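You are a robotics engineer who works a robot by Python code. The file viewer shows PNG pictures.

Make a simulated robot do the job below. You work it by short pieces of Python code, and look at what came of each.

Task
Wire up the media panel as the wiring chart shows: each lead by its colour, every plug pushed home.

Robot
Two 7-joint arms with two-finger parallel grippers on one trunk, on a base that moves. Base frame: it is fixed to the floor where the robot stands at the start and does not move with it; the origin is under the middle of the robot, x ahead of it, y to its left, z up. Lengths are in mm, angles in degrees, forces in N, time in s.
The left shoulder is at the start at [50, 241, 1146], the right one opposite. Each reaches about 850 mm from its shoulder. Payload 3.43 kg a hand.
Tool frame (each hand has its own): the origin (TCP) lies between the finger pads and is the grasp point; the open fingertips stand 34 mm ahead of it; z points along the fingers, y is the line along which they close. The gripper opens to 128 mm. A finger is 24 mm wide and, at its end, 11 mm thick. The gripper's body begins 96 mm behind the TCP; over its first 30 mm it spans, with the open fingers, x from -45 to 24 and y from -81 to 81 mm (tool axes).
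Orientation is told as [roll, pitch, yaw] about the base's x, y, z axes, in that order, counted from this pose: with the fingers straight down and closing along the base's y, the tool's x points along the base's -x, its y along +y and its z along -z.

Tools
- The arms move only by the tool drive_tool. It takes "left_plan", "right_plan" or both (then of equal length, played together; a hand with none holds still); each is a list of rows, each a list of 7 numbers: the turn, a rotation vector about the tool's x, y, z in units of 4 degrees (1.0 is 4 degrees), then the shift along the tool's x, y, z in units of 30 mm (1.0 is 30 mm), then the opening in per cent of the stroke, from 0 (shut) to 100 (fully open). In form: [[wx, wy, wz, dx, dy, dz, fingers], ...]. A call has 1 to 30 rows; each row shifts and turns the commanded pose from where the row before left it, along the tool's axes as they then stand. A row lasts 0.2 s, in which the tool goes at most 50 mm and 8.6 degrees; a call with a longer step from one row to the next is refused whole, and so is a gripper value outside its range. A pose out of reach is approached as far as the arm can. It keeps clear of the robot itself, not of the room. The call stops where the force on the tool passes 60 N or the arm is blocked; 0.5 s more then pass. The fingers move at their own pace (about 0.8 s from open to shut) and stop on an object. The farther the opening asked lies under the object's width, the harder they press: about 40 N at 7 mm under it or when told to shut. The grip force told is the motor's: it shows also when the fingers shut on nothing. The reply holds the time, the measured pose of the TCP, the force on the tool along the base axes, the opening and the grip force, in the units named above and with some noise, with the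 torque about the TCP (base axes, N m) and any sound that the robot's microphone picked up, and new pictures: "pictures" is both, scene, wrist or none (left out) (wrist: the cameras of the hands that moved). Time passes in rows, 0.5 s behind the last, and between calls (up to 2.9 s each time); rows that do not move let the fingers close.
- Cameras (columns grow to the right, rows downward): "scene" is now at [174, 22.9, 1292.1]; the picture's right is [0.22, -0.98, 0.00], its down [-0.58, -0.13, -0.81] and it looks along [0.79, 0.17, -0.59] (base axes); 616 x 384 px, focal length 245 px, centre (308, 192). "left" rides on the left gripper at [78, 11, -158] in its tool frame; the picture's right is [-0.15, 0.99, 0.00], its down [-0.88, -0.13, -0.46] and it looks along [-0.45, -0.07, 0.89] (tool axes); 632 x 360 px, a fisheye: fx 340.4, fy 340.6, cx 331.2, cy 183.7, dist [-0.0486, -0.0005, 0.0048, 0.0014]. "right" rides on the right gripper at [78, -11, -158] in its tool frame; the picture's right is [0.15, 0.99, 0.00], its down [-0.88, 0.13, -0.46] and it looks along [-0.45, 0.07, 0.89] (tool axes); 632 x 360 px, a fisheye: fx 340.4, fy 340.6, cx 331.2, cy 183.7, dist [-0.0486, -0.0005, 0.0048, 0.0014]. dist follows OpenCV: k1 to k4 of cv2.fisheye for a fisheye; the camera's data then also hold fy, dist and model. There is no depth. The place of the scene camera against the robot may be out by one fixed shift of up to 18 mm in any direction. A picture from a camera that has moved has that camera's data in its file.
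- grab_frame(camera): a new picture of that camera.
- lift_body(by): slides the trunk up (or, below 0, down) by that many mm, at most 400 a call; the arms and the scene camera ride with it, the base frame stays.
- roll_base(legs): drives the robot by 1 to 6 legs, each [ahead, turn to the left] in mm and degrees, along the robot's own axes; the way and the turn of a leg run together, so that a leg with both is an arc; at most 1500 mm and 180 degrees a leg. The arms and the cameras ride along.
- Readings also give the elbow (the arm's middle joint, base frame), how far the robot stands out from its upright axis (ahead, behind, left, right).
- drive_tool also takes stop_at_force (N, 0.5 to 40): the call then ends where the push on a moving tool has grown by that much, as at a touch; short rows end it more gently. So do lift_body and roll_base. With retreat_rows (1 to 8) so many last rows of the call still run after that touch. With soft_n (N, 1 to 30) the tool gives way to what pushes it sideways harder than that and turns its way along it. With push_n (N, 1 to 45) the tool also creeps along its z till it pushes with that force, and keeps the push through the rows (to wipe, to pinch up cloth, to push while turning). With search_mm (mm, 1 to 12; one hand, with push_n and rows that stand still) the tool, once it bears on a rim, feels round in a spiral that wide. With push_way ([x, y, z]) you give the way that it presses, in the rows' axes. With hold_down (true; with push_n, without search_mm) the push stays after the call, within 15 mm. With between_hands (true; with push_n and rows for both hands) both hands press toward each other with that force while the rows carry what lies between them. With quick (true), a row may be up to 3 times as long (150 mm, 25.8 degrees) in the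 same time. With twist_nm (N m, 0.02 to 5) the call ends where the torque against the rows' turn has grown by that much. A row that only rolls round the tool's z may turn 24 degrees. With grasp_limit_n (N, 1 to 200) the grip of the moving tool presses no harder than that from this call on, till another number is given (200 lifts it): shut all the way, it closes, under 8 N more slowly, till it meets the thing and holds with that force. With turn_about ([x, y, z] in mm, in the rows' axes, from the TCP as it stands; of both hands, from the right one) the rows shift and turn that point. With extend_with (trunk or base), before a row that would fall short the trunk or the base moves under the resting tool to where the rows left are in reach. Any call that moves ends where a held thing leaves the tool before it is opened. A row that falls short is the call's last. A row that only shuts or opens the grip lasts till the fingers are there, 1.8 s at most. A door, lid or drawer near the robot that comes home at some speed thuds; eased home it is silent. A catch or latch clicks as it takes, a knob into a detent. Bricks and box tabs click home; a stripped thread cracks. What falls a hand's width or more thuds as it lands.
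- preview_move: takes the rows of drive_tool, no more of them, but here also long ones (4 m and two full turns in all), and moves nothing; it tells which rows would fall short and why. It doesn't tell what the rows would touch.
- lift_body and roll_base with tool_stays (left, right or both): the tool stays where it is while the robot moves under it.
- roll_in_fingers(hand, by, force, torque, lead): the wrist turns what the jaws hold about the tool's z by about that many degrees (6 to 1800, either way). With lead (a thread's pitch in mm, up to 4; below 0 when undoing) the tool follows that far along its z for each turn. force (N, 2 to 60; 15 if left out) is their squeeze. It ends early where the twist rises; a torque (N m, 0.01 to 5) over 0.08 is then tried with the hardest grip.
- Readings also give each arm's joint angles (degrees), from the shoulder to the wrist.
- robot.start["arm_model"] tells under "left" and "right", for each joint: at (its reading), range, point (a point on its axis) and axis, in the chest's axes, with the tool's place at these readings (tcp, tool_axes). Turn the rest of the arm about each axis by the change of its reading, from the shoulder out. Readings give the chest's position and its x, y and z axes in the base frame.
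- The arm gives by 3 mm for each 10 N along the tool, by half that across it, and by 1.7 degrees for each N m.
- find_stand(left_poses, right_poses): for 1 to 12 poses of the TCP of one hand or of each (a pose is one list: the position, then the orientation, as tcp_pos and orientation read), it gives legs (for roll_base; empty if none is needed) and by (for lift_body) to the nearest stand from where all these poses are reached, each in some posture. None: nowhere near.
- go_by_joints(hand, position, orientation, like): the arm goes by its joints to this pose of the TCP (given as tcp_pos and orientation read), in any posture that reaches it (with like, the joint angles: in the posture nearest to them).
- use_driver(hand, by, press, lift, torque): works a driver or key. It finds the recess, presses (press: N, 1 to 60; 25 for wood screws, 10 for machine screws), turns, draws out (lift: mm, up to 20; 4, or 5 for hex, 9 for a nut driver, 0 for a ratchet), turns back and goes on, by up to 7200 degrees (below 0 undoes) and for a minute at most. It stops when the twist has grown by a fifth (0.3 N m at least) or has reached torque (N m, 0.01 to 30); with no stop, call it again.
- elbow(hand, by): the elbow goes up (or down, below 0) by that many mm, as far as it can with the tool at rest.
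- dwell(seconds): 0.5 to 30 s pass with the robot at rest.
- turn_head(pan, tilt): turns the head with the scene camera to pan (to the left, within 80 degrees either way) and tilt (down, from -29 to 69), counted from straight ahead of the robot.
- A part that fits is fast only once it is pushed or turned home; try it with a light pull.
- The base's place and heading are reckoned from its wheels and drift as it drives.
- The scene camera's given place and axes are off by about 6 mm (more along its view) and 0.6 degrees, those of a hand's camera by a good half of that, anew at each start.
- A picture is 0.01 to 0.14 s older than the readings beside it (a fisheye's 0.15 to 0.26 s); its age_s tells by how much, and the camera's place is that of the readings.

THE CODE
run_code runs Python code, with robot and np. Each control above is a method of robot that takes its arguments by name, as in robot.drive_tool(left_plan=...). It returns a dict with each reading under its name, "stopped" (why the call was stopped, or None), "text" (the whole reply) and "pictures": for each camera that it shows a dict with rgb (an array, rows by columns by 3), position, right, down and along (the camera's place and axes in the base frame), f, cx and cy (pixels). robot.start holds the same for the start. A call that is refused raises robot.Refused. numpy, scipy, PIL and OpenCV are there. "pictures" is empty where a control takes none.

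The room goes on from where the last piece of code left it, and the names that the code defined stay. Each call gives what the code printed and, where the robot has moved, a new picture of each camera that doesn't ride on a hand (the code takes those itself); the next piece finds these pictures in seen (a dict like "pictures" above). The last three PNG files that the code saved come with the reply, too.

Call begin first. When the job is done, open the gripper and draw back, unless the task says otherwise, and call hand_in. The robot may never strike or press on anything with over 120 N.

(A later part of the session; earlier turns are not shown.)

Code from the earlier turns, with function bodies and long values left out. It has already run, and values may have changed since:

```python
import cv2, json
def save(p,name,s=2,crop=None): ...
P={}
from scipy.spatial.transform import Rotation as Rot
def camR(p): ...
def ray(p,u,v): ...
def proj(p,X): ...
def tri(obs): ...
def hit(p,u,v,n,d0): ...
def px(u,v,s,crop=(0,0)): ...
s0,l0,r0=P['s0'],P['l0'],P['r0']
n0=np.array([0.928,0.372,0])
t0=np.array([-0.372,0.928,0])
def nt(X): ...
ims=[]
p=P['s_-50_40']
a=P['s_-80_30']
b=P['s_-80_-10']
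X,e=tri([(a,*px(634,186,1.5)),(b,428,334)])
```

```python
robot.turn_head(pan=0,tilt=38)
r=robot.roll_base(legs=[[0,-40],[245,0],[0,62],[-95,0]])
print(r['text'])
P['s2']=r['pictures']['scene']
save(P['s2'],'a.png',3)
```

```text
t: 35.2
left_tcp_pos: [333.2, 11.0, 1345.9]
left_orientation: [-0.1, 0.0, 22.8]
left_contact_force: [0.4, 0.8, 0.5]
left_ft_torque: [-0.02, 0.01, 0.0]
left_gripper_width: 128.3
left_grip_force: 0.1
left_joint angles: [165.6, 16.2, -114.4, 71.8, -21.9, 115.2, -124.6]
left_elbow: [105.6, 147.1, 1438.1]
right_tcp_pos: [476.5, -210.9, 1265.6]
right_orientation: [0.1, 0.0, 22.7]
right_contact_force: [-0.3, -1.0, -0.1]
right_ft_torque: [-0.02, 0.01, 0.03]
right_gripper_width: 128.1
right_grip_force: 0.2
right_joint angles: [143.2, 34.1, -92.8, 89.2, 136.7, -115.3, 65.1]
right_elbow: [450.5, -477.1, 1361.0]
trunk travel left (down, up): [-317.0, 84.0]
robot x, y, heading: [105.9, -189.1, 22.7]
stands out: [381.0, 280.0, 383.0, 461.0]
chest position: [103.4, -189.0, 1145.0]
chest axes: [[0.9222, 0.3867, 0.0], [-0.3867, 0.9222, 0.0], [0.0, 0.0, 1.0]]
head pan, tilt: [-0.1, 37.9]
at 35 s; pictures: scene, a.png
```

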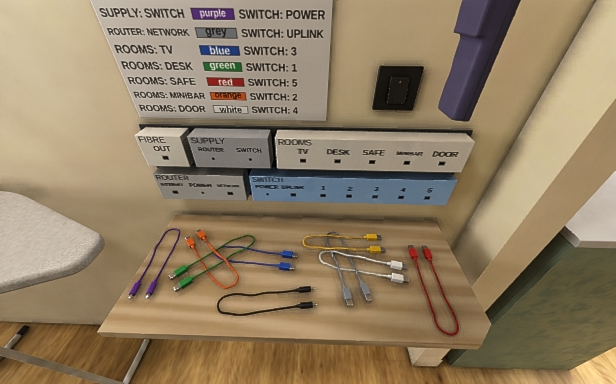

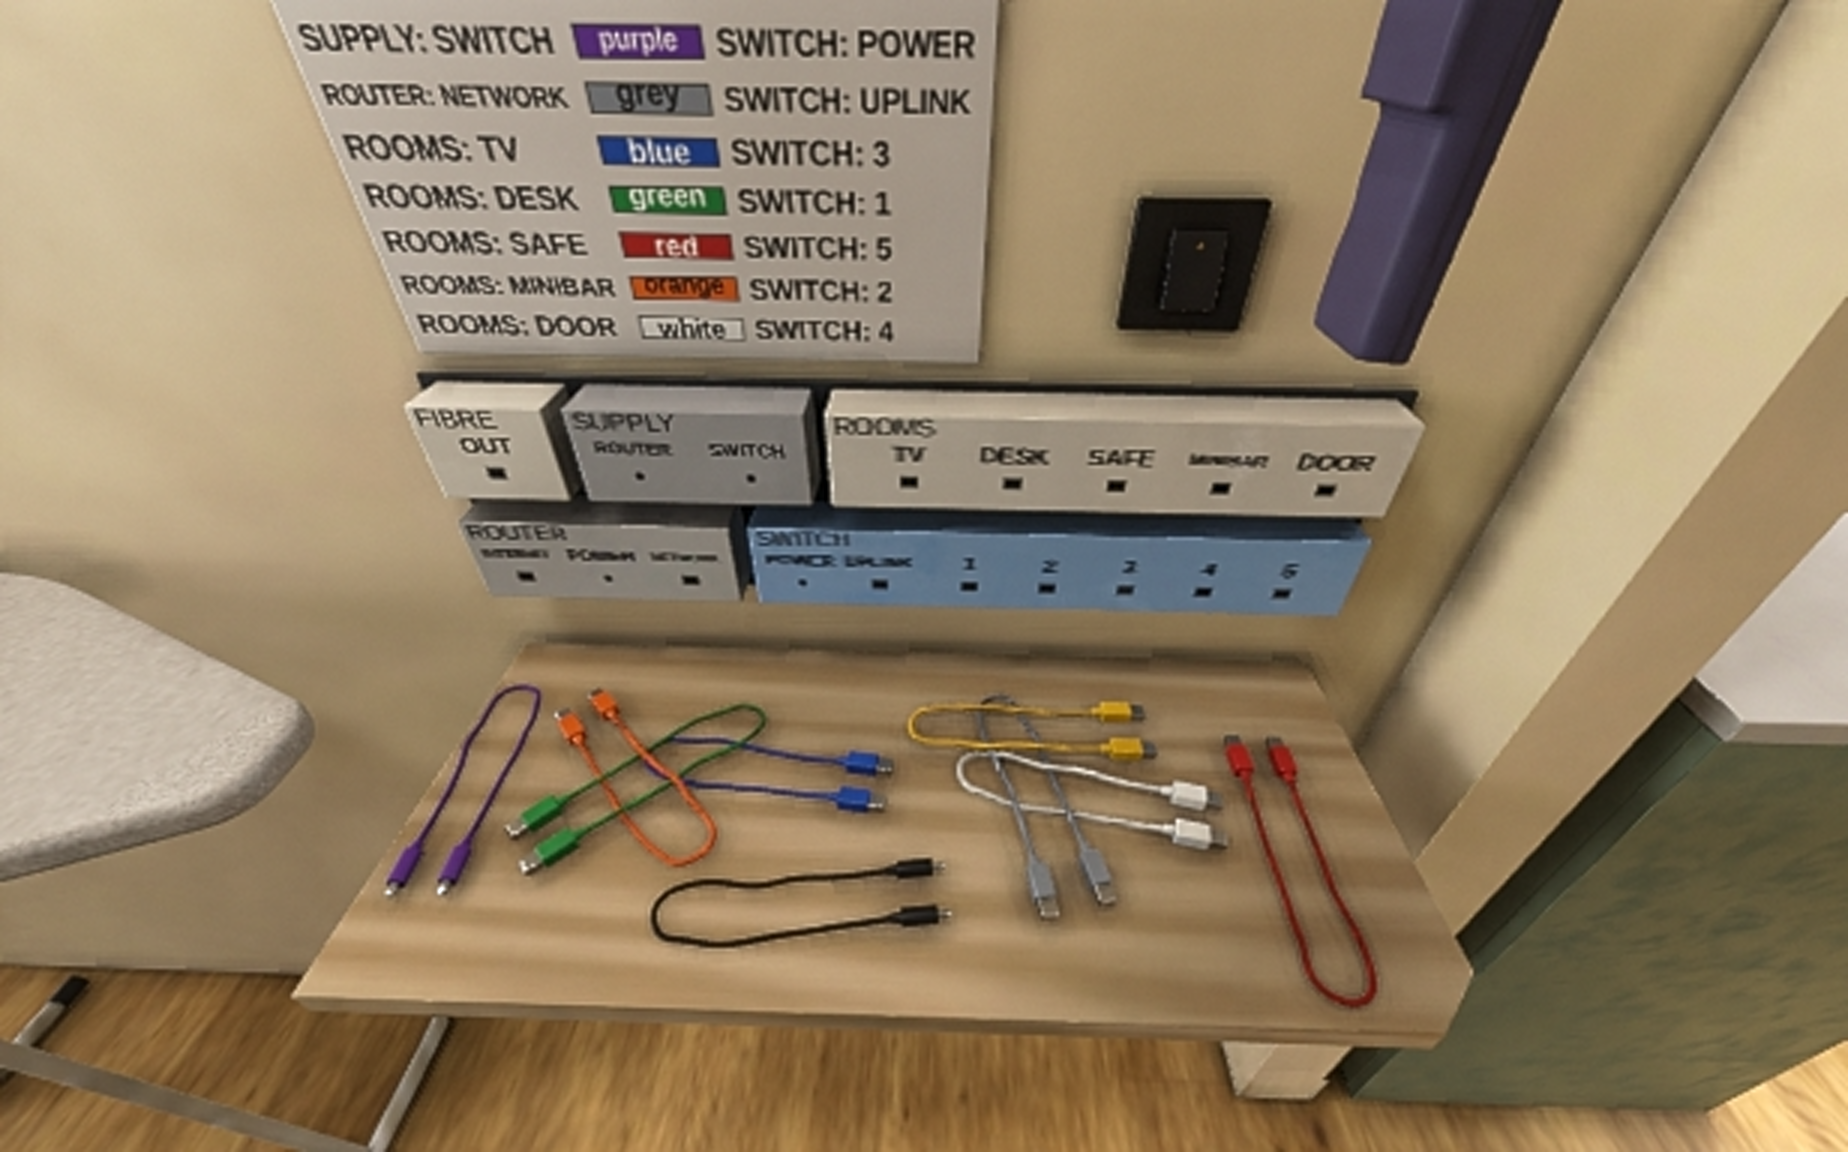

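```python
R0=np.diag([-1.,1,-1])
PSI=21.5
def Rz(a): return Rot.from_euler('z',a,degrees=True).as_matrix()
def Ry(a): return Rot.from_euler('y',a,degrees=True).as_matrix()
def Rx(a): return Rot.from_euler('x',a,degrees=True).as_matrix()
def W2B(X): return Rz(PSI)@np.asarray(X,float)
def B2W(X): return np.asarray(X,float)@Rz(PSI)
def ori2R(o): return Rot.from_euler('xyz',o,degrees=True).as_matrix()@R0
def R2ori(R): return Rot.from_matrix(R@R0).as_euler('xyz',degrees=True)
def RW(yaw=0,tilt=0,roll=0):
    "tool orientation (base frame): fingers lean forward by tilt, heading yaw from wall normal"
    return Rz(PSI+yaw)@Rx(roll)@Ry(-tilt)@R0
S={'r':r}
GR={'left':100,'right':100}
def upd(r):
    S['r']=r; return r
def pose(h,r=None):
    r=r or S['r']; return np.array(r[h+'_tcp_pos'],float),ori2R(r[h+'_orientation'])
def rows_between(p0,Ra,p1,Rb,g,step=30,astep=7,n=None):
    rv=Rot.from_matrix(Ra.T@Rb).as_rotvec(degrees=True)
    N=n or max(1,int(np.ceil(max(np.linalg.norm(p1-p0)/step,np.linalg.norm(rv)/astep))))
    rows=[];R=Ra.copy();dR=Rot.from_rotvec(rv/N,degrees=True).as_matrix()
    for i in range(N):
        d=R.T@((p1-p0)/N); rows.append([*(rv/N/4),*(d/30),g]); R=R@dR
    return [[float(x) for x in q] for q in rows]
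def st(h,r=None):
    r=r or S['r']; p,R=pose(h,r); M=Rz(-PSI)@R@R0; e=Rot.from_matrix(M).as_euler('yxz',degrees=True)
    print(h[0].upper(),'W',B2W(p).round(1),'yaw/tilt/roll',np.array([e[2],-e[0],e[1]]).round(1),'F',B2W(r[h+'_contact_force']).round(1),'w',r[h+'_gripper_width'],'gf',r[h+'_grip_force'],'q',np.round(r[h+'_joint angles']).astype(int).tolist(),'el',B2W(r[h+'_elbow']).round(0),'stop',r['stopped'])
known={'t','left_tcp_pos','left_orientation','left_contact_force','left_ft_torque','left_gripper_width','left_grip_force','left_joint angles','left_elbow','right_tcp_pos','right_orientation','right_contact_force','right_ft_torque','right_gripper_width','right_grip_force','right_joint angles','right_elbow','trunk travel left (down, up)','robot x, y, heading','stands out','chest position','chest axes','head pan, tilt'}
def extra(r):
    for l in r['text'].split('\n'):
        if l.split(':')[0] not in known: print('  >>',l)
def drive(h,rows,**k):
    for i in range(0,len(rows),30):
        r=upd(robot.drive_tool(**{h+'_plan':rows[i:i+30]},**k)); extra(r)
        if r['stopped']: break
    return r
def plan(h,way,g=None,step=30,astep=7):
    p,R=pose(h); g=GR[h] if g is None else g; rows=[]
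    for X,Rb in way:
        q=p if X is None else W2B(X); Rb=R if Rb is None else Rb
        rows+=rows_between(p,R,q,Rb,g,step,astep); p,R=q,Rb
    return rows
def move(h,X=None,R=None,g=None,step=30,astep=7,quiet=False,way=None,**k):
    if g is not None: GR[h]=g
    r=drive(h,plan(h,way or [(X,R)],g,step,astep),**k)
    if not quiet: st(h)
    return r
def prev(h,way):
    rows=plan(h,way,step=150,astep=20)
    r=robot.preview_move(**{h+'_plan':rows[:30]}); print(r['text']); return r
def grab(c):
    return robot.grab_frame(camera=c)['pictures'][c]
st('left');st('right')
r=prev('right',[([430,-430,1000],RW(0,45))])
print(r.keys())
r=prev('left',[([430,-30,1000],RW(0,45))])
```

```text
L W [ 314.  -111.9 1345.9] yaw/tilt/roll [ 1.3 -0.  -0.1] F [0.7 0.6 0.5] w 128.3 gf 0.1 q [166, 16, -114, 72, -22, 115, -125] el [ 152.   98. 1438.] stop None
R W [ 366.  -370.9 1265.6] yaw/tilt/roll [ 1.2 -0.   0.1] F [-0.6 -0.8 -0.1] w 128.1 gf 0.2 q [143, 34, -93, 89, 137, -115, 65] el [ 244. -609. 1361.] stop None
right hand would fall short: row 3 (row 3: joint 4 at its end (1 is at the shoulder); short by 63.0 mm and 11.0 degrees; the last pose is in reach with the trunk moved by -150.0 mm; with extend_with the robot looks for a place from which the rows are in reach)
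dict_keys(['stopped', 'text', 'right hand would fall short', 'pictures'])
left hand would fall short: row 3 (row 3: joint 4 at its end (1 is at the shoulder); short by 56.0 mm and 7.0 degrees; the last pose is in reach with the trunk moved by -100.0 mm; with extend_with the robot looks for a place from which the rows are in reach)
at 35 s; pictures: scene
```

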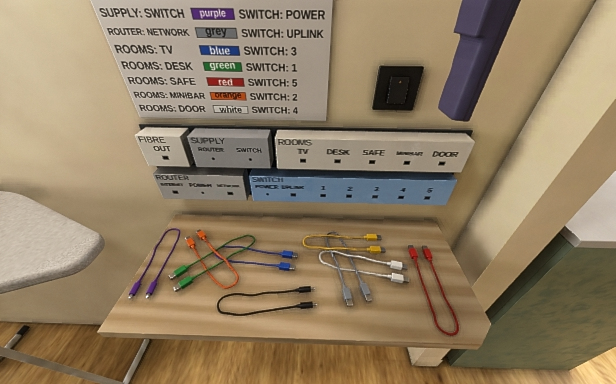

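```python
AM=robot.start['arm_model']
def fk(h,q,r=None):
    r=r or S['r']; m=AM[h]; T=np.eye(4); pts=[]
    for i in range(7):
        a=np.array(m['axis'][i]);a/=np.linalg.norm(a);p=np.array(m['point'][i]); pts.append(T[:3,:3]@p+T[:3,3])
        R=Rot.from_rotvec(a*(q[i]-m['at'][i]),degrees=True).as_matrix(); M=np.eye(4);M[:3,:3]=R;M[:3,3]=p-R@p;T=T@M
    C=np.array(r['chest axes']).T;c=np.array(r['chest position'])
    return C@(T[:3,:3]@np.array(m['tcp'])+T[:3,3])+c, C@T[:3,:3]@np.array(m['tool_axes']).T,[C@x+c for x in pts]
for h in ['left','right']:
    p,R,pts=fk(h,S['r'][h+'_joint angles']);print(p-pose(h)[0],Rot.from_matrix(R.T@pose(h)[1]).as_rotvec(degrees=True))
r=prev('right',[([520,-430,960],RW(0,45))])
r=prev('left',[([520,-30,960],RW(0,45))])
r=prev('right',[([520,-430,960],RW(0,20))])
r=prev('left',[([520,-30,960],RW(0,20))])
```

```text
[-0.69  1.81 -0.94] [ 0.03 -0.01  0.01]
[-0.38  0.59 -1.06] [-0.02 -0.01 -0.  ]
every row is in reach
every row is in reach
every row is in reach
every row is in reach
at 35 s; pictures: scene
```

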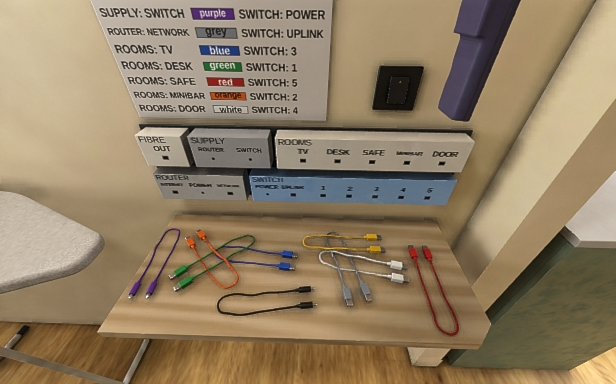

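```python
move('right',[540,-400,960],RW(0,30))
move('left',[540,-30,960],RW(0,30))
robot.dwell(seconds=0.5)
P['l1']=grab('left');P['r1']=grab('right')
save(P['l1'],'a.png',2.5);save(P['r1'],'b.png',2.5)
```

```text
>> right joints allow a turn about the tool's z of: [100.0, -250.0]
R W [ 539.9 -400.8  958. ] yaw/tilt/roll [ 0.  29.9 -0.2] F [ 0.8  0.9 -0.4] w 128.1 gf 0.1 q [114, 47, -115, 119, 71, -68, 78] el [ 297. -668. 1231.] stop None
  >> left joints allow a turn about the tool's z of: [70.0, -280.0]
L W [538.4 -29.5 960.7] yaw/tilt/roll [-0.2 29.9  0.1] F [-0.9  0.6  0.6] w 128.3 gf 0.0 q [124, 39, -127, 117, -104, 58, -100] el [ 285.  212. 1276.] stop None
at 42 s; pictures: scene, a.png, b.png
```

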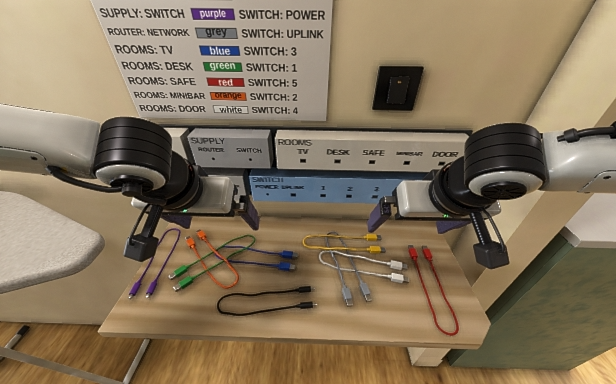

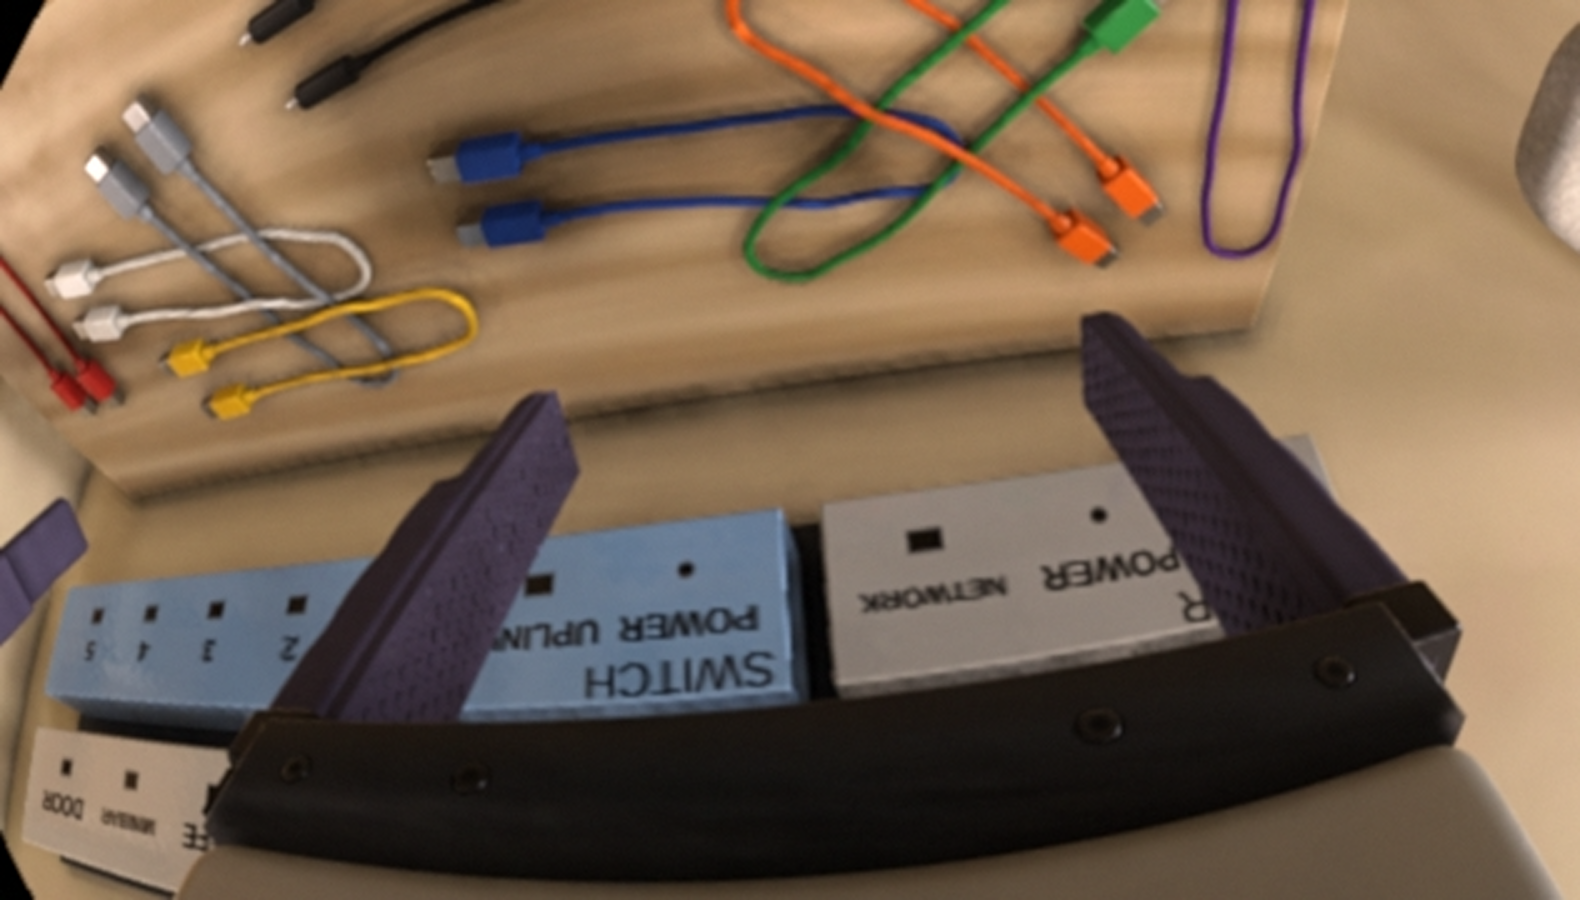

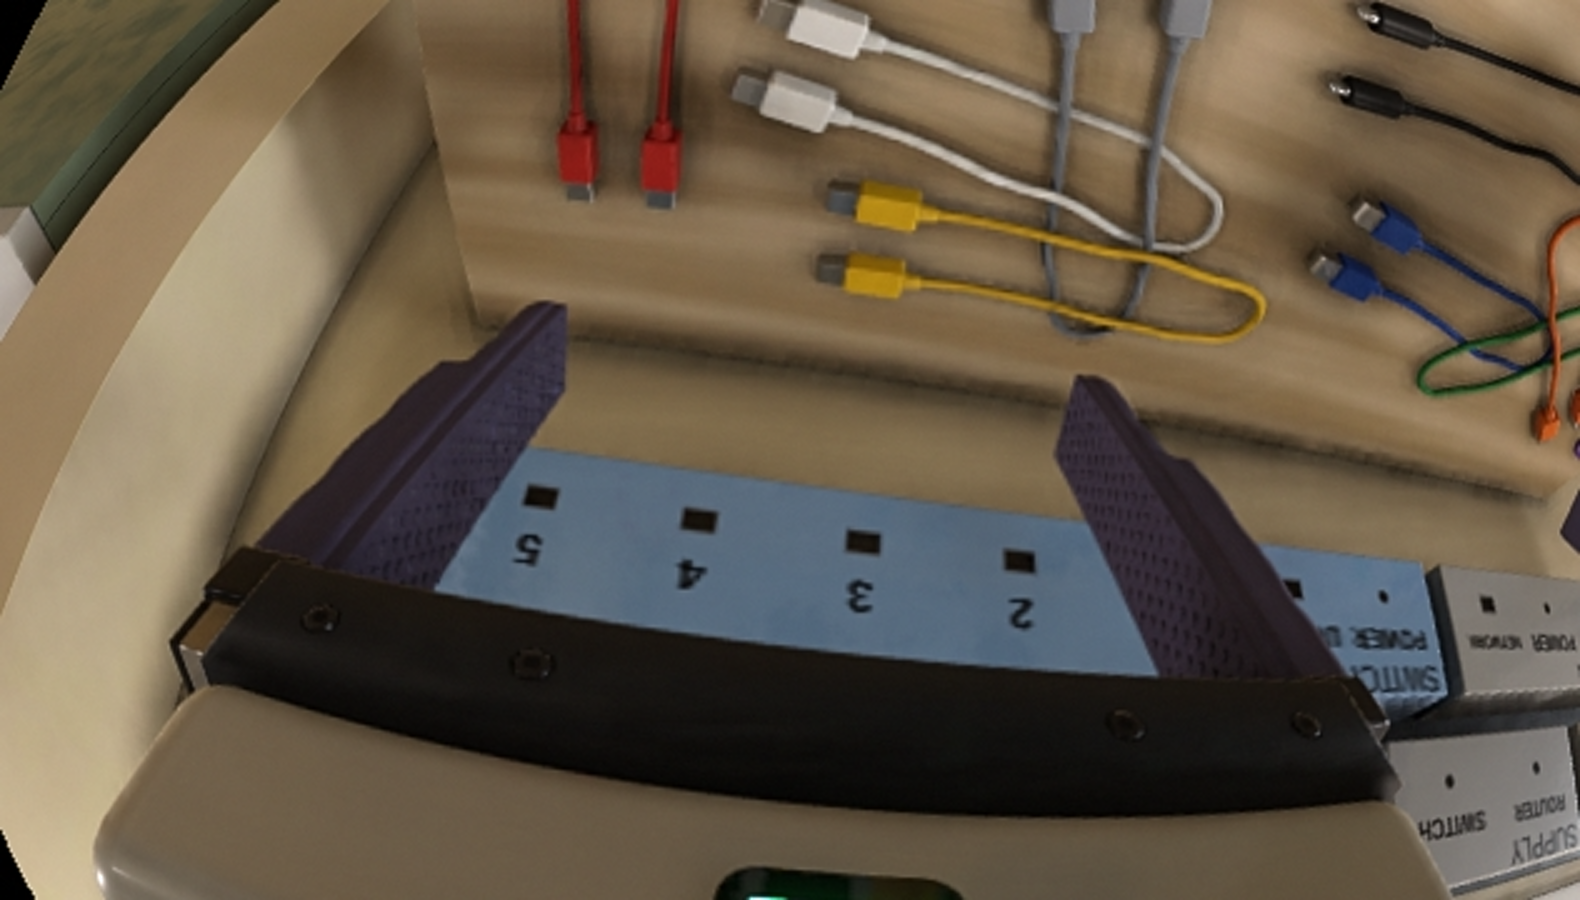

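```python
def still(h,n=2): return upd(robot.drive_tool(**{h+'_plan':[[0,0,0,0,0,0,GR[h]]]*n}))
def shot(h,n=1):
    r=still(h,n); p=dict(grab(h)); p['tcp'],p['R']=pose(h); p['hand']=h; return p
CAL={'left':[],'right':[]}
move('left',[520,80,1020],RW(0,35))
for X,y,t,ro in [([590,-430,930],0,45,0),([600,-400,1000],0,60,0),([600,-330,920],0,45,0),([590,-300,1020],20,50,0),([590,-280,940],-20,50,0),([570,-380,900],20,30,0),([600,-300,960],0,55,25),([600,-380,960],0,55,-25),([620,-230,1010],0,45,0),([620,-460,1010],0,45,0)]:
    move('right',X,RW(y,t,ro)); CAL['right'].append(shot('right'))
def tile(ps,name,s=1,cols=2,flip=True):
    ims=[(p['rgb'] if isinstance(p,dict) else p) for p in ps]
    if flip: ims=[i[::-1,::-1] for i in ims]
    while len(ims)%cols: ims.append(ims[0]*0)
    save(np.vstack([np.hstack(ims[i:i+cols]) for i in range(0,len(ims),cols)]),name,s)
tile(CAL['right'][:9],'a.png',1,3)
```

```text
>> left joints allow a turn about the tool's z of: [50.0, -290.0]
L W [ 521.1   79.5 1017.9] yaw/tilt/roll [ 0.  35.2 -0.2] F [ 1.   0.4 -0.2] w 128.3 gf 0.0 q [129, 65, -122, 124, -104, 65, -120] el [ 184.  303. 1231.] stop None
  >> right joints allow a turn about the tool's z of: [100.0, -280.0]
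R W [ 590.8 -429.   932. ] yaw/tilt/roll [ 0.2 45.1  0.2] F [-0.9 -1.   0.3] w 128.1 gf 0.0 q [106, 51, -119, 118, 43, -60, 87] el [ 287. -680. 1197.] stop None
  >> right joints allow a turn about the tool's z of: [170.0, -290.0]
R W [ 599.1 -399.5  999.2] yaw/tilt/roll [-0.3 60.1  0.1] F [-0.2 -0.7 -0.1] w 128.1 gf 0.1 q [108, 48, -116, 125, 29, -69, 98] el [ 295. -671. 1202.] stop None
  >> right joints allow a turn about the tool's z of: [160.0, -290.0]
R W [ 598.2 -333.4  922.6] yaw/tilt/roll [-0.2 44.8 -0.1] F [ 0.   0.1 -0.4] w 128.1 gf 0.0 q [102, 33, -115, 112, 44, -67, 96] el [ 351. -602. 1194.] stop None
  >> right joints allow a turn about the tool's z of: [180.0, -280.0]
R W [ 589.5 -296.8 1017.8] yaw/tilt/roll [19.9 49.8 -0.4] F [-0.6  0.3  0.3] w 128.1 gf 0.1 q [112, 40, -110, 117, 53, -55, 75] el [ 320. -636. 1236.] stop None
  >> right joints allow a turn about the tool's z of: [130.0, -300.0]
R W [ 591.6 -278.8  940.8] yaw/tilt/roll [-20.2  50.1   0.3] F [-0.  -0.9 -0.3] w 128.1 gf 0.1 q [99, 13, -110, 102, 48, -90, 116] el [ 386. -501. 1187.] stop None
  >> right joints allow a turn about the tool's z of: [120.0, -230.0]
R W [ 571.  -380.5  898.6] yaw/tilt/roll [20.4 29.9  0. ] F [ 0.3 -0.   0.2] w 128.1 gf 0.0 q [105, 47, -117, 110, 70, -51, 53] el [ 304. -665. 1196.] stop None
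  >> right joints allow a turn about the tool's z of: [150.0, -330.0]
R W [ 600.1 -302.7  960.2] yaw/tilt/roll [-0.2 55.  25. ] F [ 0.9 -0.   0.5] w 128.1 gf 0.0 q [92, 42, -104, 119, 25, -60, 115] el [ 328. -643. 1147.] stop None
  >> right joints allow a turn about the tool's z of: [180.0, -280.0]
R W [ 599.5 -378.5  960.3] yaw/tilt/roll [  0.2  55.2 -24.8] F [-0.5  0.1 -1. ] w 128.1 gf 0.1 q [105, 31, -118, 117, 35, -85, 85] el [ 354. -592. 1202.] stop None
  >> right joints allow a turn about the tool's z of: [140.0, -270.0]
R W [ 620.7 -228.7 1010.3] yaw/tilt/roll [-0.3 44.8 -0.1] F [ 0.6  0.1 -0.3] w 128.1 gf 0.1 q [102, 17, -99, 96, 56, -78, 87] el [ 381. -519. 1204.] stop None
  >> right joints allow a turn about the tool's z of: [110.0, -250.0]
R W [ 618.2 -463.4 1011.5] yaw/tilt/roll [-0.  44.9  0.1] F [ 0.2 -0.7  0.2] w 128.1 gf 0.0 q [104, 57, -101, 113, 57, -65, 66] el [ 268. -699. 1189.] stop None
at 62 s; pictures: scene, a.png
```

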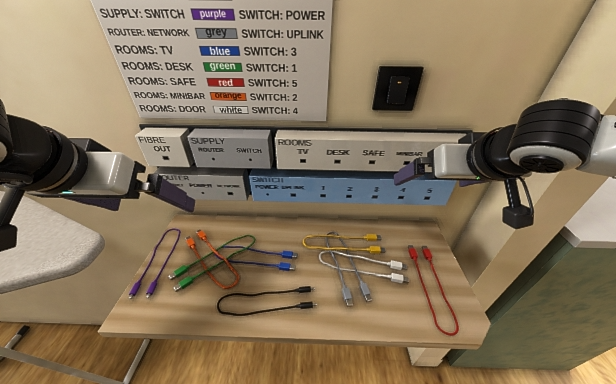

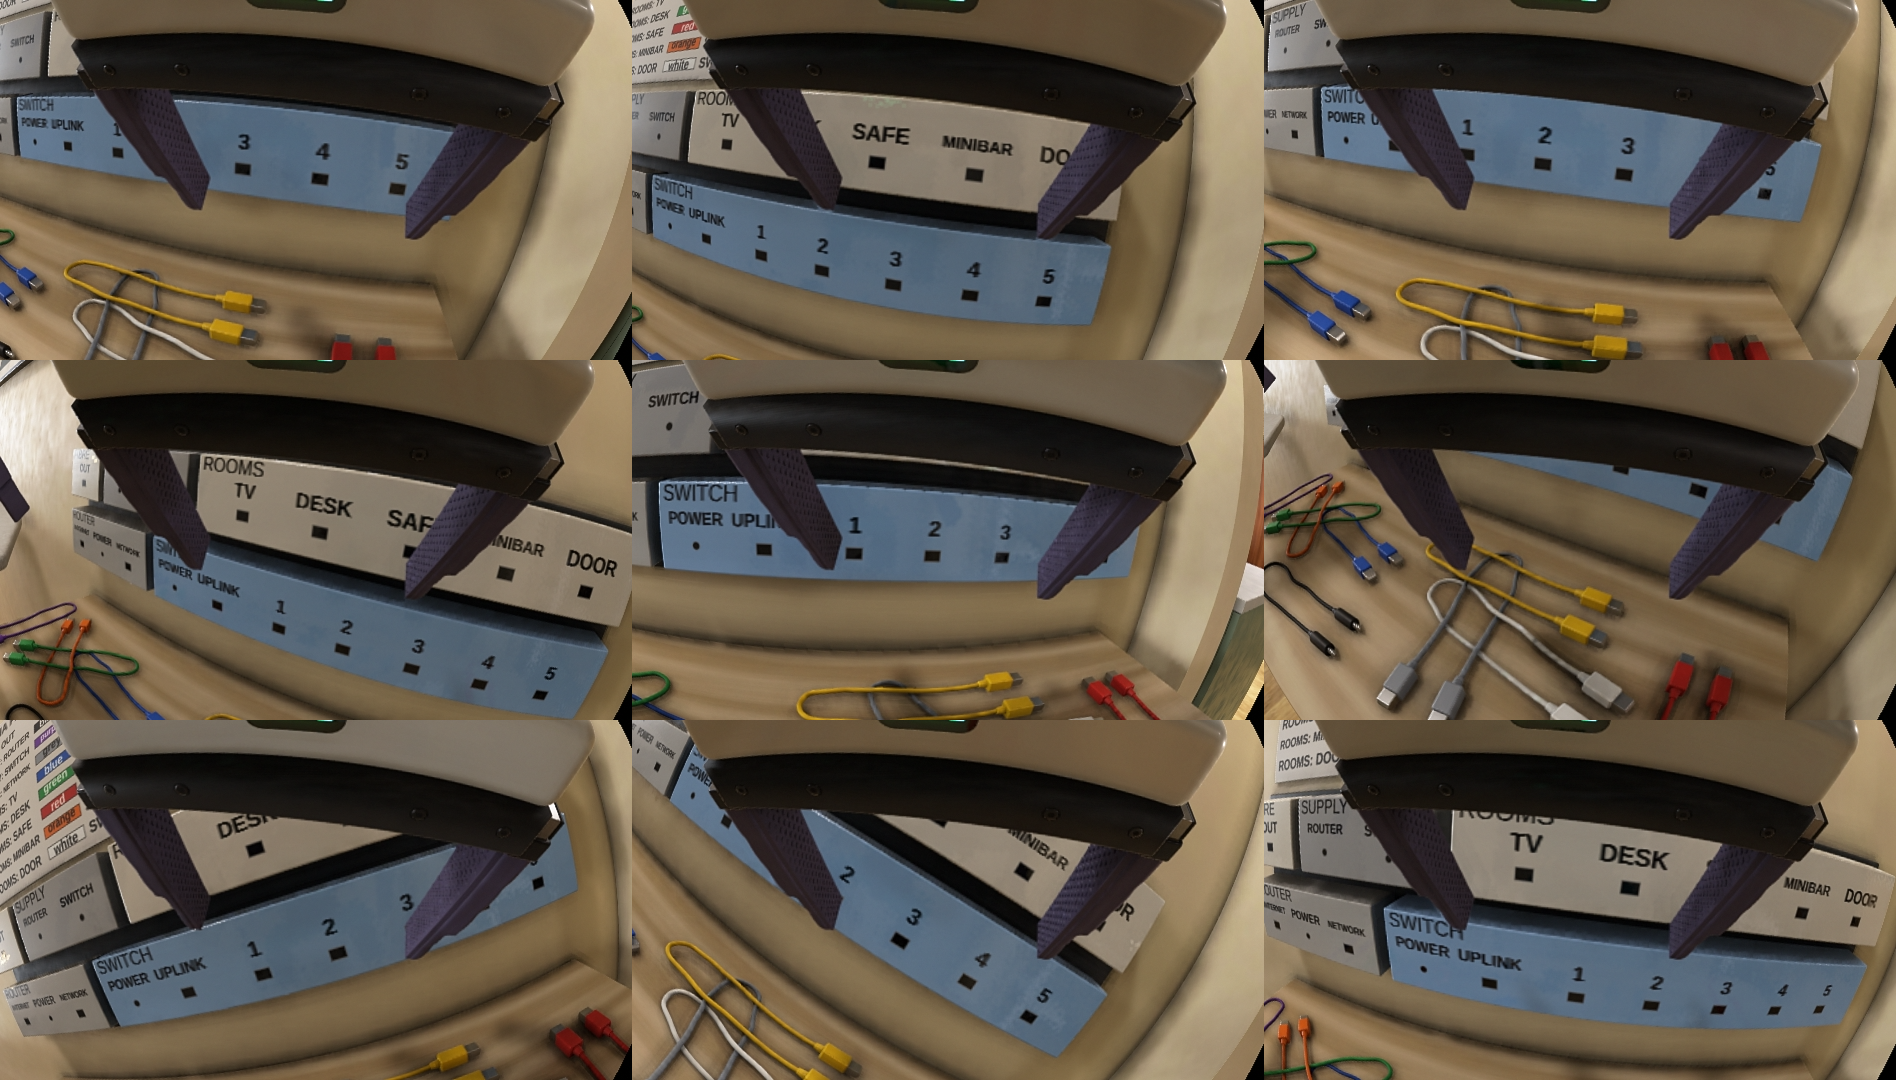

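```python
def extra(r):
    for l in r['text'].split('\n'):
        if l.split(':')[0] not in known and 'joints allow' not in l: print('  >>',l)
move('right',[540,-500,1020],RW(0,35))
for X,y,t,ro in [([590,60,930],0,45,0),([600,40,1010],0,55,0),([600,-70,920],0,45,0),([590,-100,1020],-20,50,0),([590,-120,940],20,50,0),([600,-100,960],0,55,-25),([600,-20,960],0,55,25),([620,-200,1010],0,45,0),([620,90,1010],0,45,0),([640,0,915],0,45,0)]:
    move('left',X,RW(y,t,ro),quiet=True); CAL['left'].append(shot('left'))
st('left')
tile(CAL['left'][:9],'a.png',1,3)
```

```text
R W [ 542.6 -498.6 1020.1] yaw/tilt/roll [-0.1 35.1 -0.1] F [0.1 0.8 1.1] w 128.1 gf 0.2 q [111, 68, -100, 121, 72, -74, 58] el [ 217. -735. 1189.] stop None
L W [641.9  -0.9 916.3] yaw/tilt/roll [-0.1 44.6 -0.1] F [-0.1  0.4  1.3] w 128.3 gf 0.1 q [103, 41, -118, 103, -133, 52, -97] el [ 311.  223. 1193.] stop None
at 83 s; pictures: scene, a.png
```

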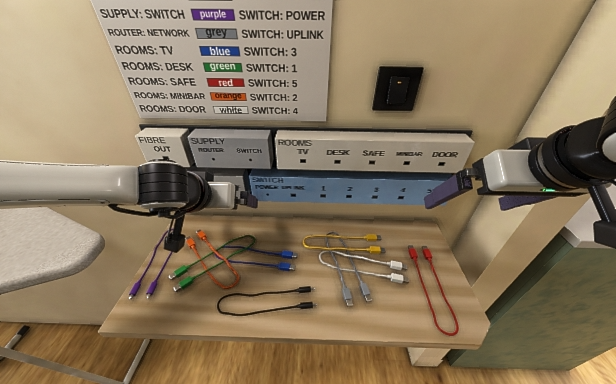

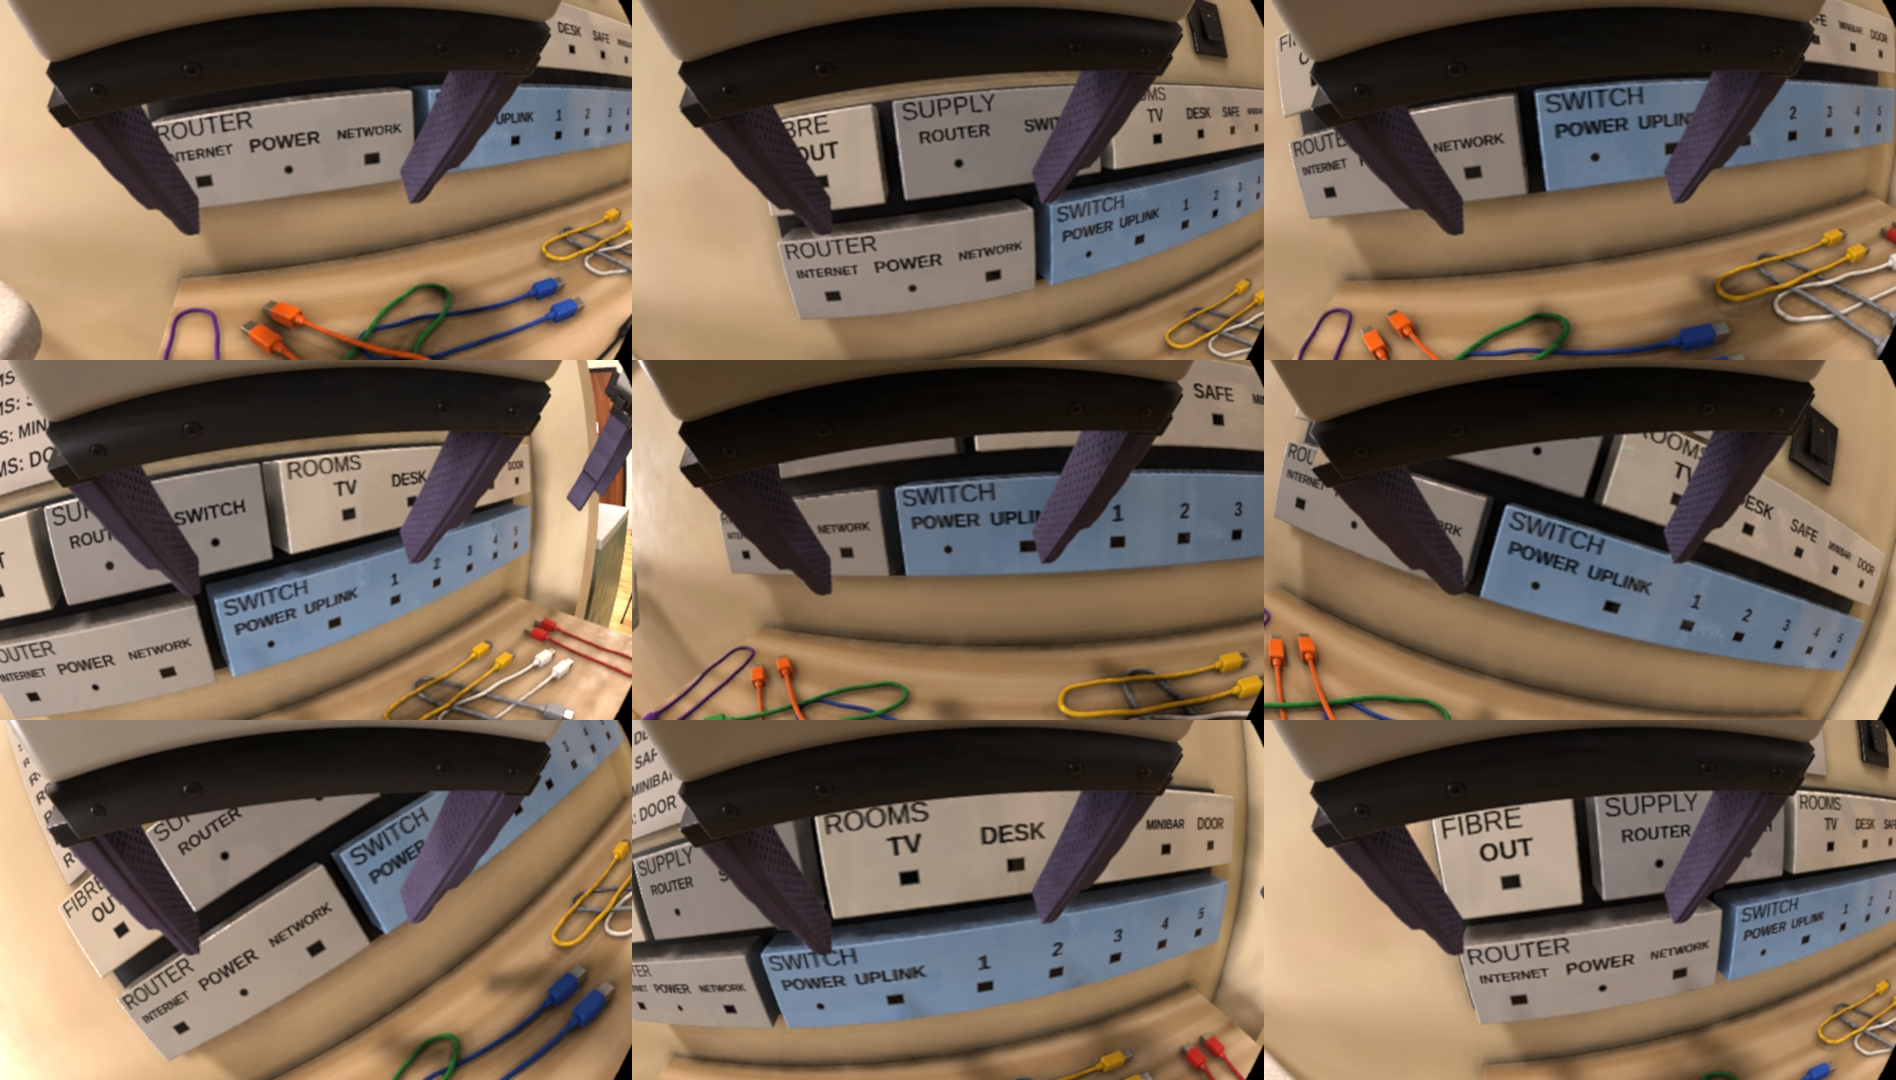

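```python
from scipy.optimize import least_squares
from scipy import ndimage as ndi
names_L=['INTERNET','RPOWER','NETWORK','SPOWER','UPLINK','1','2','3','4','5']
names_U=['OUT','SROUTER','SSWITCH','TV','DESK','SAFE','MINIBAR','DOOR']
uL=[526,608,690,802,880,969,1047,1125,1203,1282]; vL=[577,578,580,582,584,586,588,590,592,594]
uU=[497,640,751,909,1013,1116,1220,1325]; vU=[473,476,479,482,484,486,488,490]
nB=W2B([1,0,0]);SOCK={}
for nm,u,v in zip(names_L+names_U,uL+uU,vL+vU): SOCK[nm]=B2W(hit(P['s2'],*px(u,v,3),nB,695))
# first refine from a few hand picks
R_=CAL['right'];L_=CAL['left']
def fl(u,v): return (631-u,359-v)
for nm,o in {'3':[(R_[0],*fl(242.5,169)),(R_[1],*fl(893-632,284.5)),(R_[2],*fl(1624-1264,174.5)),(R_[3],*fl(411.5,668.5-360))],
 'NETWORK':[(L_[0],*fl(372,158.5)),(L_[1],*fl(993-632,275)),(L_[2],*fl(1473-1264,172)),(L_[3],*fl(168,672-360))],
 'TV':[(L_[1],*fl(1157-632,139)),(L_[3],*fl(349,514-360)),(L_[7],*fl(909-632,877-720))]}.items():
    X,e=tri(o);print(nm,B2W(X),e,SOCK[nm])
```

```text
3 [ 691.26 -372.61  901.89] [0.44 1.12 0.17 0.56] [ 695.   -372.87  894.19]
NETWORK [679.72  -6.81 907.96] [0.25 0.71 0.61 0.97] [695.     0.74 899.23]
TV [ 682.61 -191.88 1006.2 ] [0.26 1.02 1.23] [ 695.   -189.13  998.56]
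at 83 s; pictures: none, as the robot has not moved
```

```python
move('left',[540,60,1000],RW(0,35))
PSI=23.3
nB=W2B([1,0,0])
def rect(p,cW,ax1,ax2,w,h,res=0.25):
    "orthographic view: centre cW (wall frame), ax1 = picture right, ax2 = picture down"
    a=(np.arange(int(w/res))-(int(w/res)-1)/2)*res;b=(np.arange(int(h/res))-(int(h/res)-1)/2)*res
    G=np.asarray(cW,float)+a[None,:,None]*np.array(ax1,float)+b[:,None,None]*np.array(ax2,float)
    uv=proj(p,G@Rz(PSI).T).astype(np.float32)
    return cv2.remap(p['rgb'],uv[...,0],uv[...,1],cv2.INTER_CUBIC),a,b
NF=B2W(Rz(21.5)@np.array([691.26,-372.61,901.89]))[0]; print(NF)
for nm,u,v in zip(names_L+names_U,uL+uU,vL+vU):
    X=B2W(hit(P['s2'],*px(u,v,3),nB,NF)); X[2]=903 if nm in names_L else 1005; SOCK[nm]=X
ROUND=['RPOWER','SPOWER','SROUTER','SSWITCH']
def detect(p,nm,X=None,win=40,tol=10):
    X=SOCK[nm] if X is None else X
    uv=proj(p,W2B(X))
    if not(12<uv[0]<620 and 10<uv[1]<350): return None
    o=B2W(p['position']); d=X-o
    if d[0]/np.linalg.norm(d)<0.62: return None
    im,a,b=rect(p,X,[0,-1,0],[0,0,-1],win,win)
    g=im.astype(float).mean(2); bg=np.percentile(g,70); 
    if bg<60: return None
    lab,n=ndi.label(g<0.58*bg); best=None
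    for i in range(1,n+1):
        m=lab==i; ys,xs=np.nonzero(m)
        if xs.min()<2 or ys.min()<2 or xs.max()>len(a)-3 or ys.max()>len(b)-3: continue
        w=(np.ptp(xs)+1)*.25;h=(np.ptp(ys)+1)*.25;fill=m.sum()/16/(w*h)
        ok=(4<w<9 and 4<h<9 and fill>.65) if nm in ROUND else (11<w<17.5 and 8<h<13.5 and fill>.8)
        if not ok: continue
        md=ndi.binary_dilation(m,iterations=7); ring=ndi.binary_dilation(md,iterations=4)&~md
        b0=np.median(g[ring])
        if g[ring].min()<0.7*b0: continue
        lo=np.percentile(g[m],60)
        wt=np.clip((b0*.93-g)/(b0*.93-lo),0,1)*md
        cx=(wt*a[None,:]).sum()/wt.sum();cy=(wt*b[:,None]).sum()/wt.sum()
        if np.hypot(cx,cy)<tol and (best is None or np.hypot(cx,cy)<best[0]): best=(np.hypot(cx,cy),X+np.array([0,-cx,-cy]),w,h)
    if best is None: return None
    return proj(p,W2B(best[1])),best[1],best[2],best[3]
OBS=[]
for h in CAL:
    for i,p in enumerate(CAL[h]):
        for nm in SOCK:
            d=detect(p,nm)
            if d: OBS.append((h,i,nm,d[0],d[1],d[2],d[3]))
for nm in SOCK:
    o=[x for x in OBS if x[2]==nm]
    for h in CAL:
        oo=[x for x in o if x[0]==h]
        if oo: print(nm,h,len(oo),np.mean([x[4] for x in oo],0),np.std([x[4] for x in oo],0),np.mean([x[5:] for x in oo],0))
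```

```text
L W [537.7  58.9 998.2] yaw/tilt/roll [-0.3 35.5  0.1] F [-0.4 -0.   0.8] w 128.3 gf 0.1 q [120, 61, -116, 121, -110, 64, -116] el [ 216.  291. 1224.] stop None
679.2149419783141
INTERNET left 7 [679.21 106.86 909.65] [0.   1.42 0.82] [12.46  9.04]
RPOWER left 5 [679.21  40.   909.  ] [0.   1.21 0.66] [6.25 6.15]
NETWORK left 9 [679.21 -28.75 908.71] [0.   2.27 1.36] [13.    9.22]
SPOWER left 7 [ 679.21 -122.76  907.55] [0.   1.26 1.09] [6.5  6.32]
SPOWER right 2 [ 679.21 -128.53  904.01] [0.  0.5 0.5] [6.62 6.62]
UPLINK left 6 [ 679.21 -189.13  906.13] [0.   0.94 0.94] [13.58  9.5 ]
UPLINK right 6 [ 679.21 -192.77  904.89] [0.   1.28 1.28] [13.12  9.46]
1 left 4 [ 679.21 -265.71  905.03] [0.   1.28 1.64] [13.62  9.38]
1 right 7 [ 679.21 -265.59  903.4 ] [0.   0.97 1.17] [13.18  9.68]
2 left 4 [ 679.21 -333.25  904.88] [0.   1.33 1.28] [13.94  9.75]
2 right 7 [ 679.21 -329.44  902.32] [0.   0.96 1.14] [13.5   9.64]
3 left 2 [ 679.21 -400.8   902.94] [0.   0.38 1.92] [14.    9.75]
3 right 8 [ 679.21 -394.68  901.62] [0.   1.34 1.46] [13.78  9.84]
4 right 7 [ 679.21 -460.04  900.46] [0.   1.4  1.72] [13.86  9.86]
5 right 7 [ 679.21 -527.6   899.6 ] [0.   1.21 2.04] [14.32  9.96]
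OUT left 2 [ 679.21   99.03 1007.76] [0.   3.39 3.04] [12.75  9.38]
SROUTER left 5 [ 679.21   -8.84 1007.25] [0.   2.48 1.54] [6.35 6.35]
SSWITCH left 2 [ 679.21  -92.23 1006.9 ] [0.   0.54 1.21] [6.88 6.38]
SSWITCH right 2 [ 679.21  -99.75 1001.73] [0.   0.63 0.36] [6.62 6.62]
TV left 3 [ 679.21 -214.94 1005.84] [0.   1.35 0.68] [13.83  9.83]
TV right 4 [ 679.21 -217.56 1002.86] [0.  1.5 1. ] [13.12  9.88]
DESK left 2 [ 679.21 -293.98 1007.37] [0.   0.97 1.73] [14.12  9.88]
DESK right 4 [ 679.21 -292.54 1002.08] [0.   0.71 0.95] [13.56 10.  ]
SAFE left 1 [ 679.21 -376.18 1008.26] [0. 0. 0.] [14.25 10.  ]
SAFE right 1 [ 679.21 -370.82 1003.35] [0. 0. 0.] [13.75 10.  ]
MINIBAR left 1 [ 679.21 -459.09 1004.28] [0. 0. 0.] [14.75 10.25]
MINIBAR right 5 [ 679.21 -449.24 1002.15] [0.   1.2  1.84] [14.1  10.05]
DOOR right 3 [ 679.21 -529.81 1000.24] [0.   2.34 1.18] [14.67 10.33]
at 85 s; pictures: scene
```

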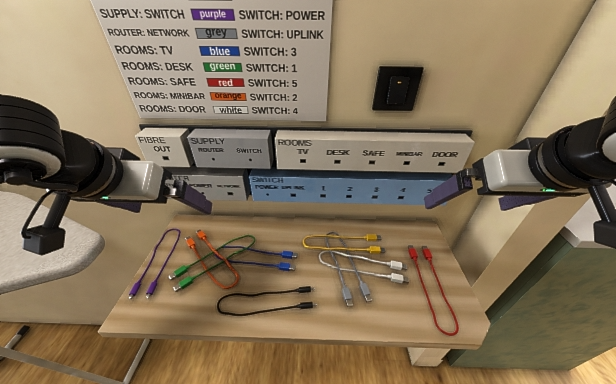

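```python
def corr(p,d):
    "camera with mount correction d (rotvec deg in camera axes, shift mm in camera axes)"
    q=dict(p); C=camR(p); U,_,Vt=np.linalg.svd(C); C=U@Vt
    C2=C@Rot.from_rotvec(d[:3],degrees=True).as_matrix()
    q['right'],q['down'],q['along']=C2.T; q['position']=np.array(p['position'])+C@d[3:6]; return q
NM=names_L+names_U
def unpack(x):
    D={'left':x[0:6],'right':x[6:12]}; psi,nf,zl,zu=x[12:16]; ts=x[16:34]
    X={nm:Rz(psi)@np.array([nf,ts[i],zl if nm in names_L else zu]) for i,nm in enumerate(NM)}
    return D,X
def res(x,prior=True):
    D,X=unpack(x); cams={(h,i):corr(p,D[h]) for h in CAL for i,p in enumerate(CAL[h])}
    e=[proj(cams[o[0],o[1]],X[o[2]])-o[3] for o in OBS]
    e=np.concatenate(e)/0.4
    if not prior: return e*.4
    return np.concatenate([e,x[0:3]/.5,x[3:6]/3,x[6:9]/.5,x[9:12]/3])
x0=np.concatenate([np.zeros(12),[PSI,NF,905,1005],[SOCK[n][1] for n in NM]])
sol=least_squares(res,x0,loss='soft_l1'); x=sol.x
cov=np.linalg.inv(sol.jac.T@sol.jac)
print(x[:16]);print(np.sqrt(np.diag(cov))[:16]);print(dict(zip(NM,x[16:].round(1))))
e=res(x,False).reshape(-1,2);print(e.std(0))
for h in CAL:
    for i in range(len(CAL[h])):
        m=[k for k,o in enumerate(OBS) if o[0]==h and o[1]==i]
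        if m: print(h,i,len(m),e[m].mean(0),e[m].std(0))
```

```text
[   0.19   -0.02    0.12    2.55   -1.53    2.72    0.27   -0.04    0.16    3.68    2.35   -4.61   21.24  686.28  904.08 1004.18]
[0.11 0.1  0.04 0.58 0.61 0.41 0.13 0.08 0.04 0.52 0.63 0.34 0.07 0.44 0.28 0.3 ]
{'INTERNET': np.float64(138.0), 'RPOWER': np.float64(68.2), 'NETWORK': np.float64(-1.5), 'SPOWER': np.float64(-96.0), 'UPLINK': np.float64(-161.4), '1': np.float64(-236.6), '2': np.float64(-301.6), '3': np.float64(-366.6), '4': np.float64(-431.9), '5': np.float64(-497.1), 'OUT': np.float64(128.8), 'SROUTER': np.float64(18.3), 'SSWITCH': np.float64(-66.4), 'TV': np.float64(-187.0), 'DESK': np.float64(-264.8), 'SAFE': np.float64(-343.1), 'MINIBAR': np.float64(-421.0), 'DOOR': np.float64(-498.9)}
[0.65 0.82]
left 0 4 [0.39 0.16] [0.2  0.24]
left 1 7 [0.06 0.29] [0.19 0.21]
left 2 4 [-1.58  0.73] [0.98 0.07]
left 3 9 [0.69 1.01] [0.25 0.35]
left 4 6 [ 0.12 -0.61] [0.21 0.34]
left 5 8 [-0.07 -0.6 ] [0.68 0.47]
left 6 5 [ 0.12 -0.72] [0.25 0.14]
left 7 10 [-0.45 -0.06] [0.33 0.33]
left 8 4 [-1.65 -1.19] [0.52 0.46]
left 9 3 [-0.16  0.37] [0.52 0.1 ]
right 0 5 [-0.34 -0.98] [0.1  0.43]
right 1 9 [ 0.29 -0.08] [0.1  0.27]
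right 2 5 [-1.07 -0.91] [0.37 0.14]
right 3 10 [0.11 0.64] [0.18 0.15]
right 4 6 [-0.29  0.33] [0.21 0.42]
right 5 1 [-0.16 -0.7 ] [0. 0.]
right 6 5 [ 0.09 -0.46] [0.31 0.43]
right 7 4 [0.39 0.29] [0.16 0.16]
right 8 9 [-0.18 -0.76] [0.44 0.16]
right 9 9 [0.18 1.69] [0.22 0.26]
at 85 s; pictures: none, as the robot has not moved
```

```python
PSI=float(x[12]);NF=float(x[13]);DC={'left':x[0:6].copy(),'right':x[6:12].copy()}
for i,nm in enumerate(NM): SOCK[nm]=np.array([NF,x[16+i],x[14] if nm in names_L else x[15]])
move('right',[600,-400,930],RW(0,45))
for i in range(6):
    p=shot('right'); q=corr(p,DC['right'])
    d=detect(q,'3')
    print(B2W(p['tcp']),S['r']['right_orientation'],B2W(p['position']),p['along']*100,S['r']['chest position'],d[0],d[1])
for i in range(3):
    p=grab('right');print(B2W(p['position']),p['along']*100)
for i in range(3):
    move('right',[600,-400,930],RW(0,45))
```

```text
R W [ 600.3 -400.6  929.5] yaw/tilt/roll [ 0.1 44.7 -0.2] F [-0.2 -0.7 -0.1] w 128.1 gf 0.0 q [96, 48, -107, 116, 42, -66, 84] el [ 310. -666. 1163.] stop None
[ 600.25 -400.83  929.4 ] [-0.3, -44.7, 21.6] [ 434.48 -411.6   987.1 ] [ 85.74  40.56 -31.69] [104.3, -190.1, 1147.1] [360.47 187.98] [ 686.28 -366.28  903.63]
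[ 600.09 -400.98  929.5 ] [-0.3, -44.7, 21.6] [ 434.32 -411.75  987.2 ] [ 85.71  40.61 -31.7 ] [104.2, -190.2, 1147.1] [360.37 188.05] [ 686.28 -366.32  903.71]
[ 600.09 -400.98  929.6 ] [-0.3, -44.7, 21.6] [ 434.38 -411.88  987.2 ] [ 85.72  40.6  -31.7 ] [104.2, -190.2, 1147.1] [360.4  188.04] [ 686.28 -366.47  903.72]
[ 600.14 -401.11  929.6 ] [-0.3, -44.7, 21.6] [ 434.38 -411.88  987.2 ] [ 85.73  40.58 -31.69] [104.2, -190.2, 1147.1] [360.66 187.96] [ 686.28 -366.33  903.65]
[ 600.14 -401.11  929.6 ] [-0.3, -44.7, 21.6] [ 434.38 -411.88  987.3 ] [ 85.73  40.57 -31.69] [104.2, -190.2, 1147.1] [360.71 187.94] [ 686.28 -366.31  903.72]
[ 600.14 -401.11  929.6 ] [-0.3, -44.7, 21.6] [ 434.38 -411.88  987.3 ] [ 85.73  40.58 -31.69] [104.2, -190.2, 1147.1] [360.7  187.94] [ 686.28 -366.3   903.73]
[ 434.38 -411.88  987.3 ] [ 85.73  40.58 -31.69]
[ 434.38 -411.88  987.3 ] [ 85.73  40.58 -31.69]
[ 434.38 -411.88  987.3 ] [ 85.73  40.58 -31.69]
R W [ 599.6 -399.6  929.8] yaw/tilt/roll [ 0.  45.3  0.3] F [-0.  -0.6  0.3] w 128.1 gf 0.1 q [96, 48, -106, 116, 41, -66, 85] el [ 312. -668. 1161.] stop None
R W [ 599.6 -399.2  929.8] yaw/tilt/roll [ 0.2 44.8 -0.1] F [-0.1  0.6 -0.2] w 128.1 gf 0.0 q [96, 48, -106, 116, 42, -67, 84] el [ 313. -664. 1163.] stop None
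R W [ 600.7 -399.2  929.2] yaw/tilt/roll [ 0.2 44.9 -0.1] F [-1.  -0.3 -1.1] w 128.1 gf 0.0 q [96, 48, -106, 116, 42, -66, 84] el [ 313. -664. 1163.] stop None
at 89 s; pictures: scene
```

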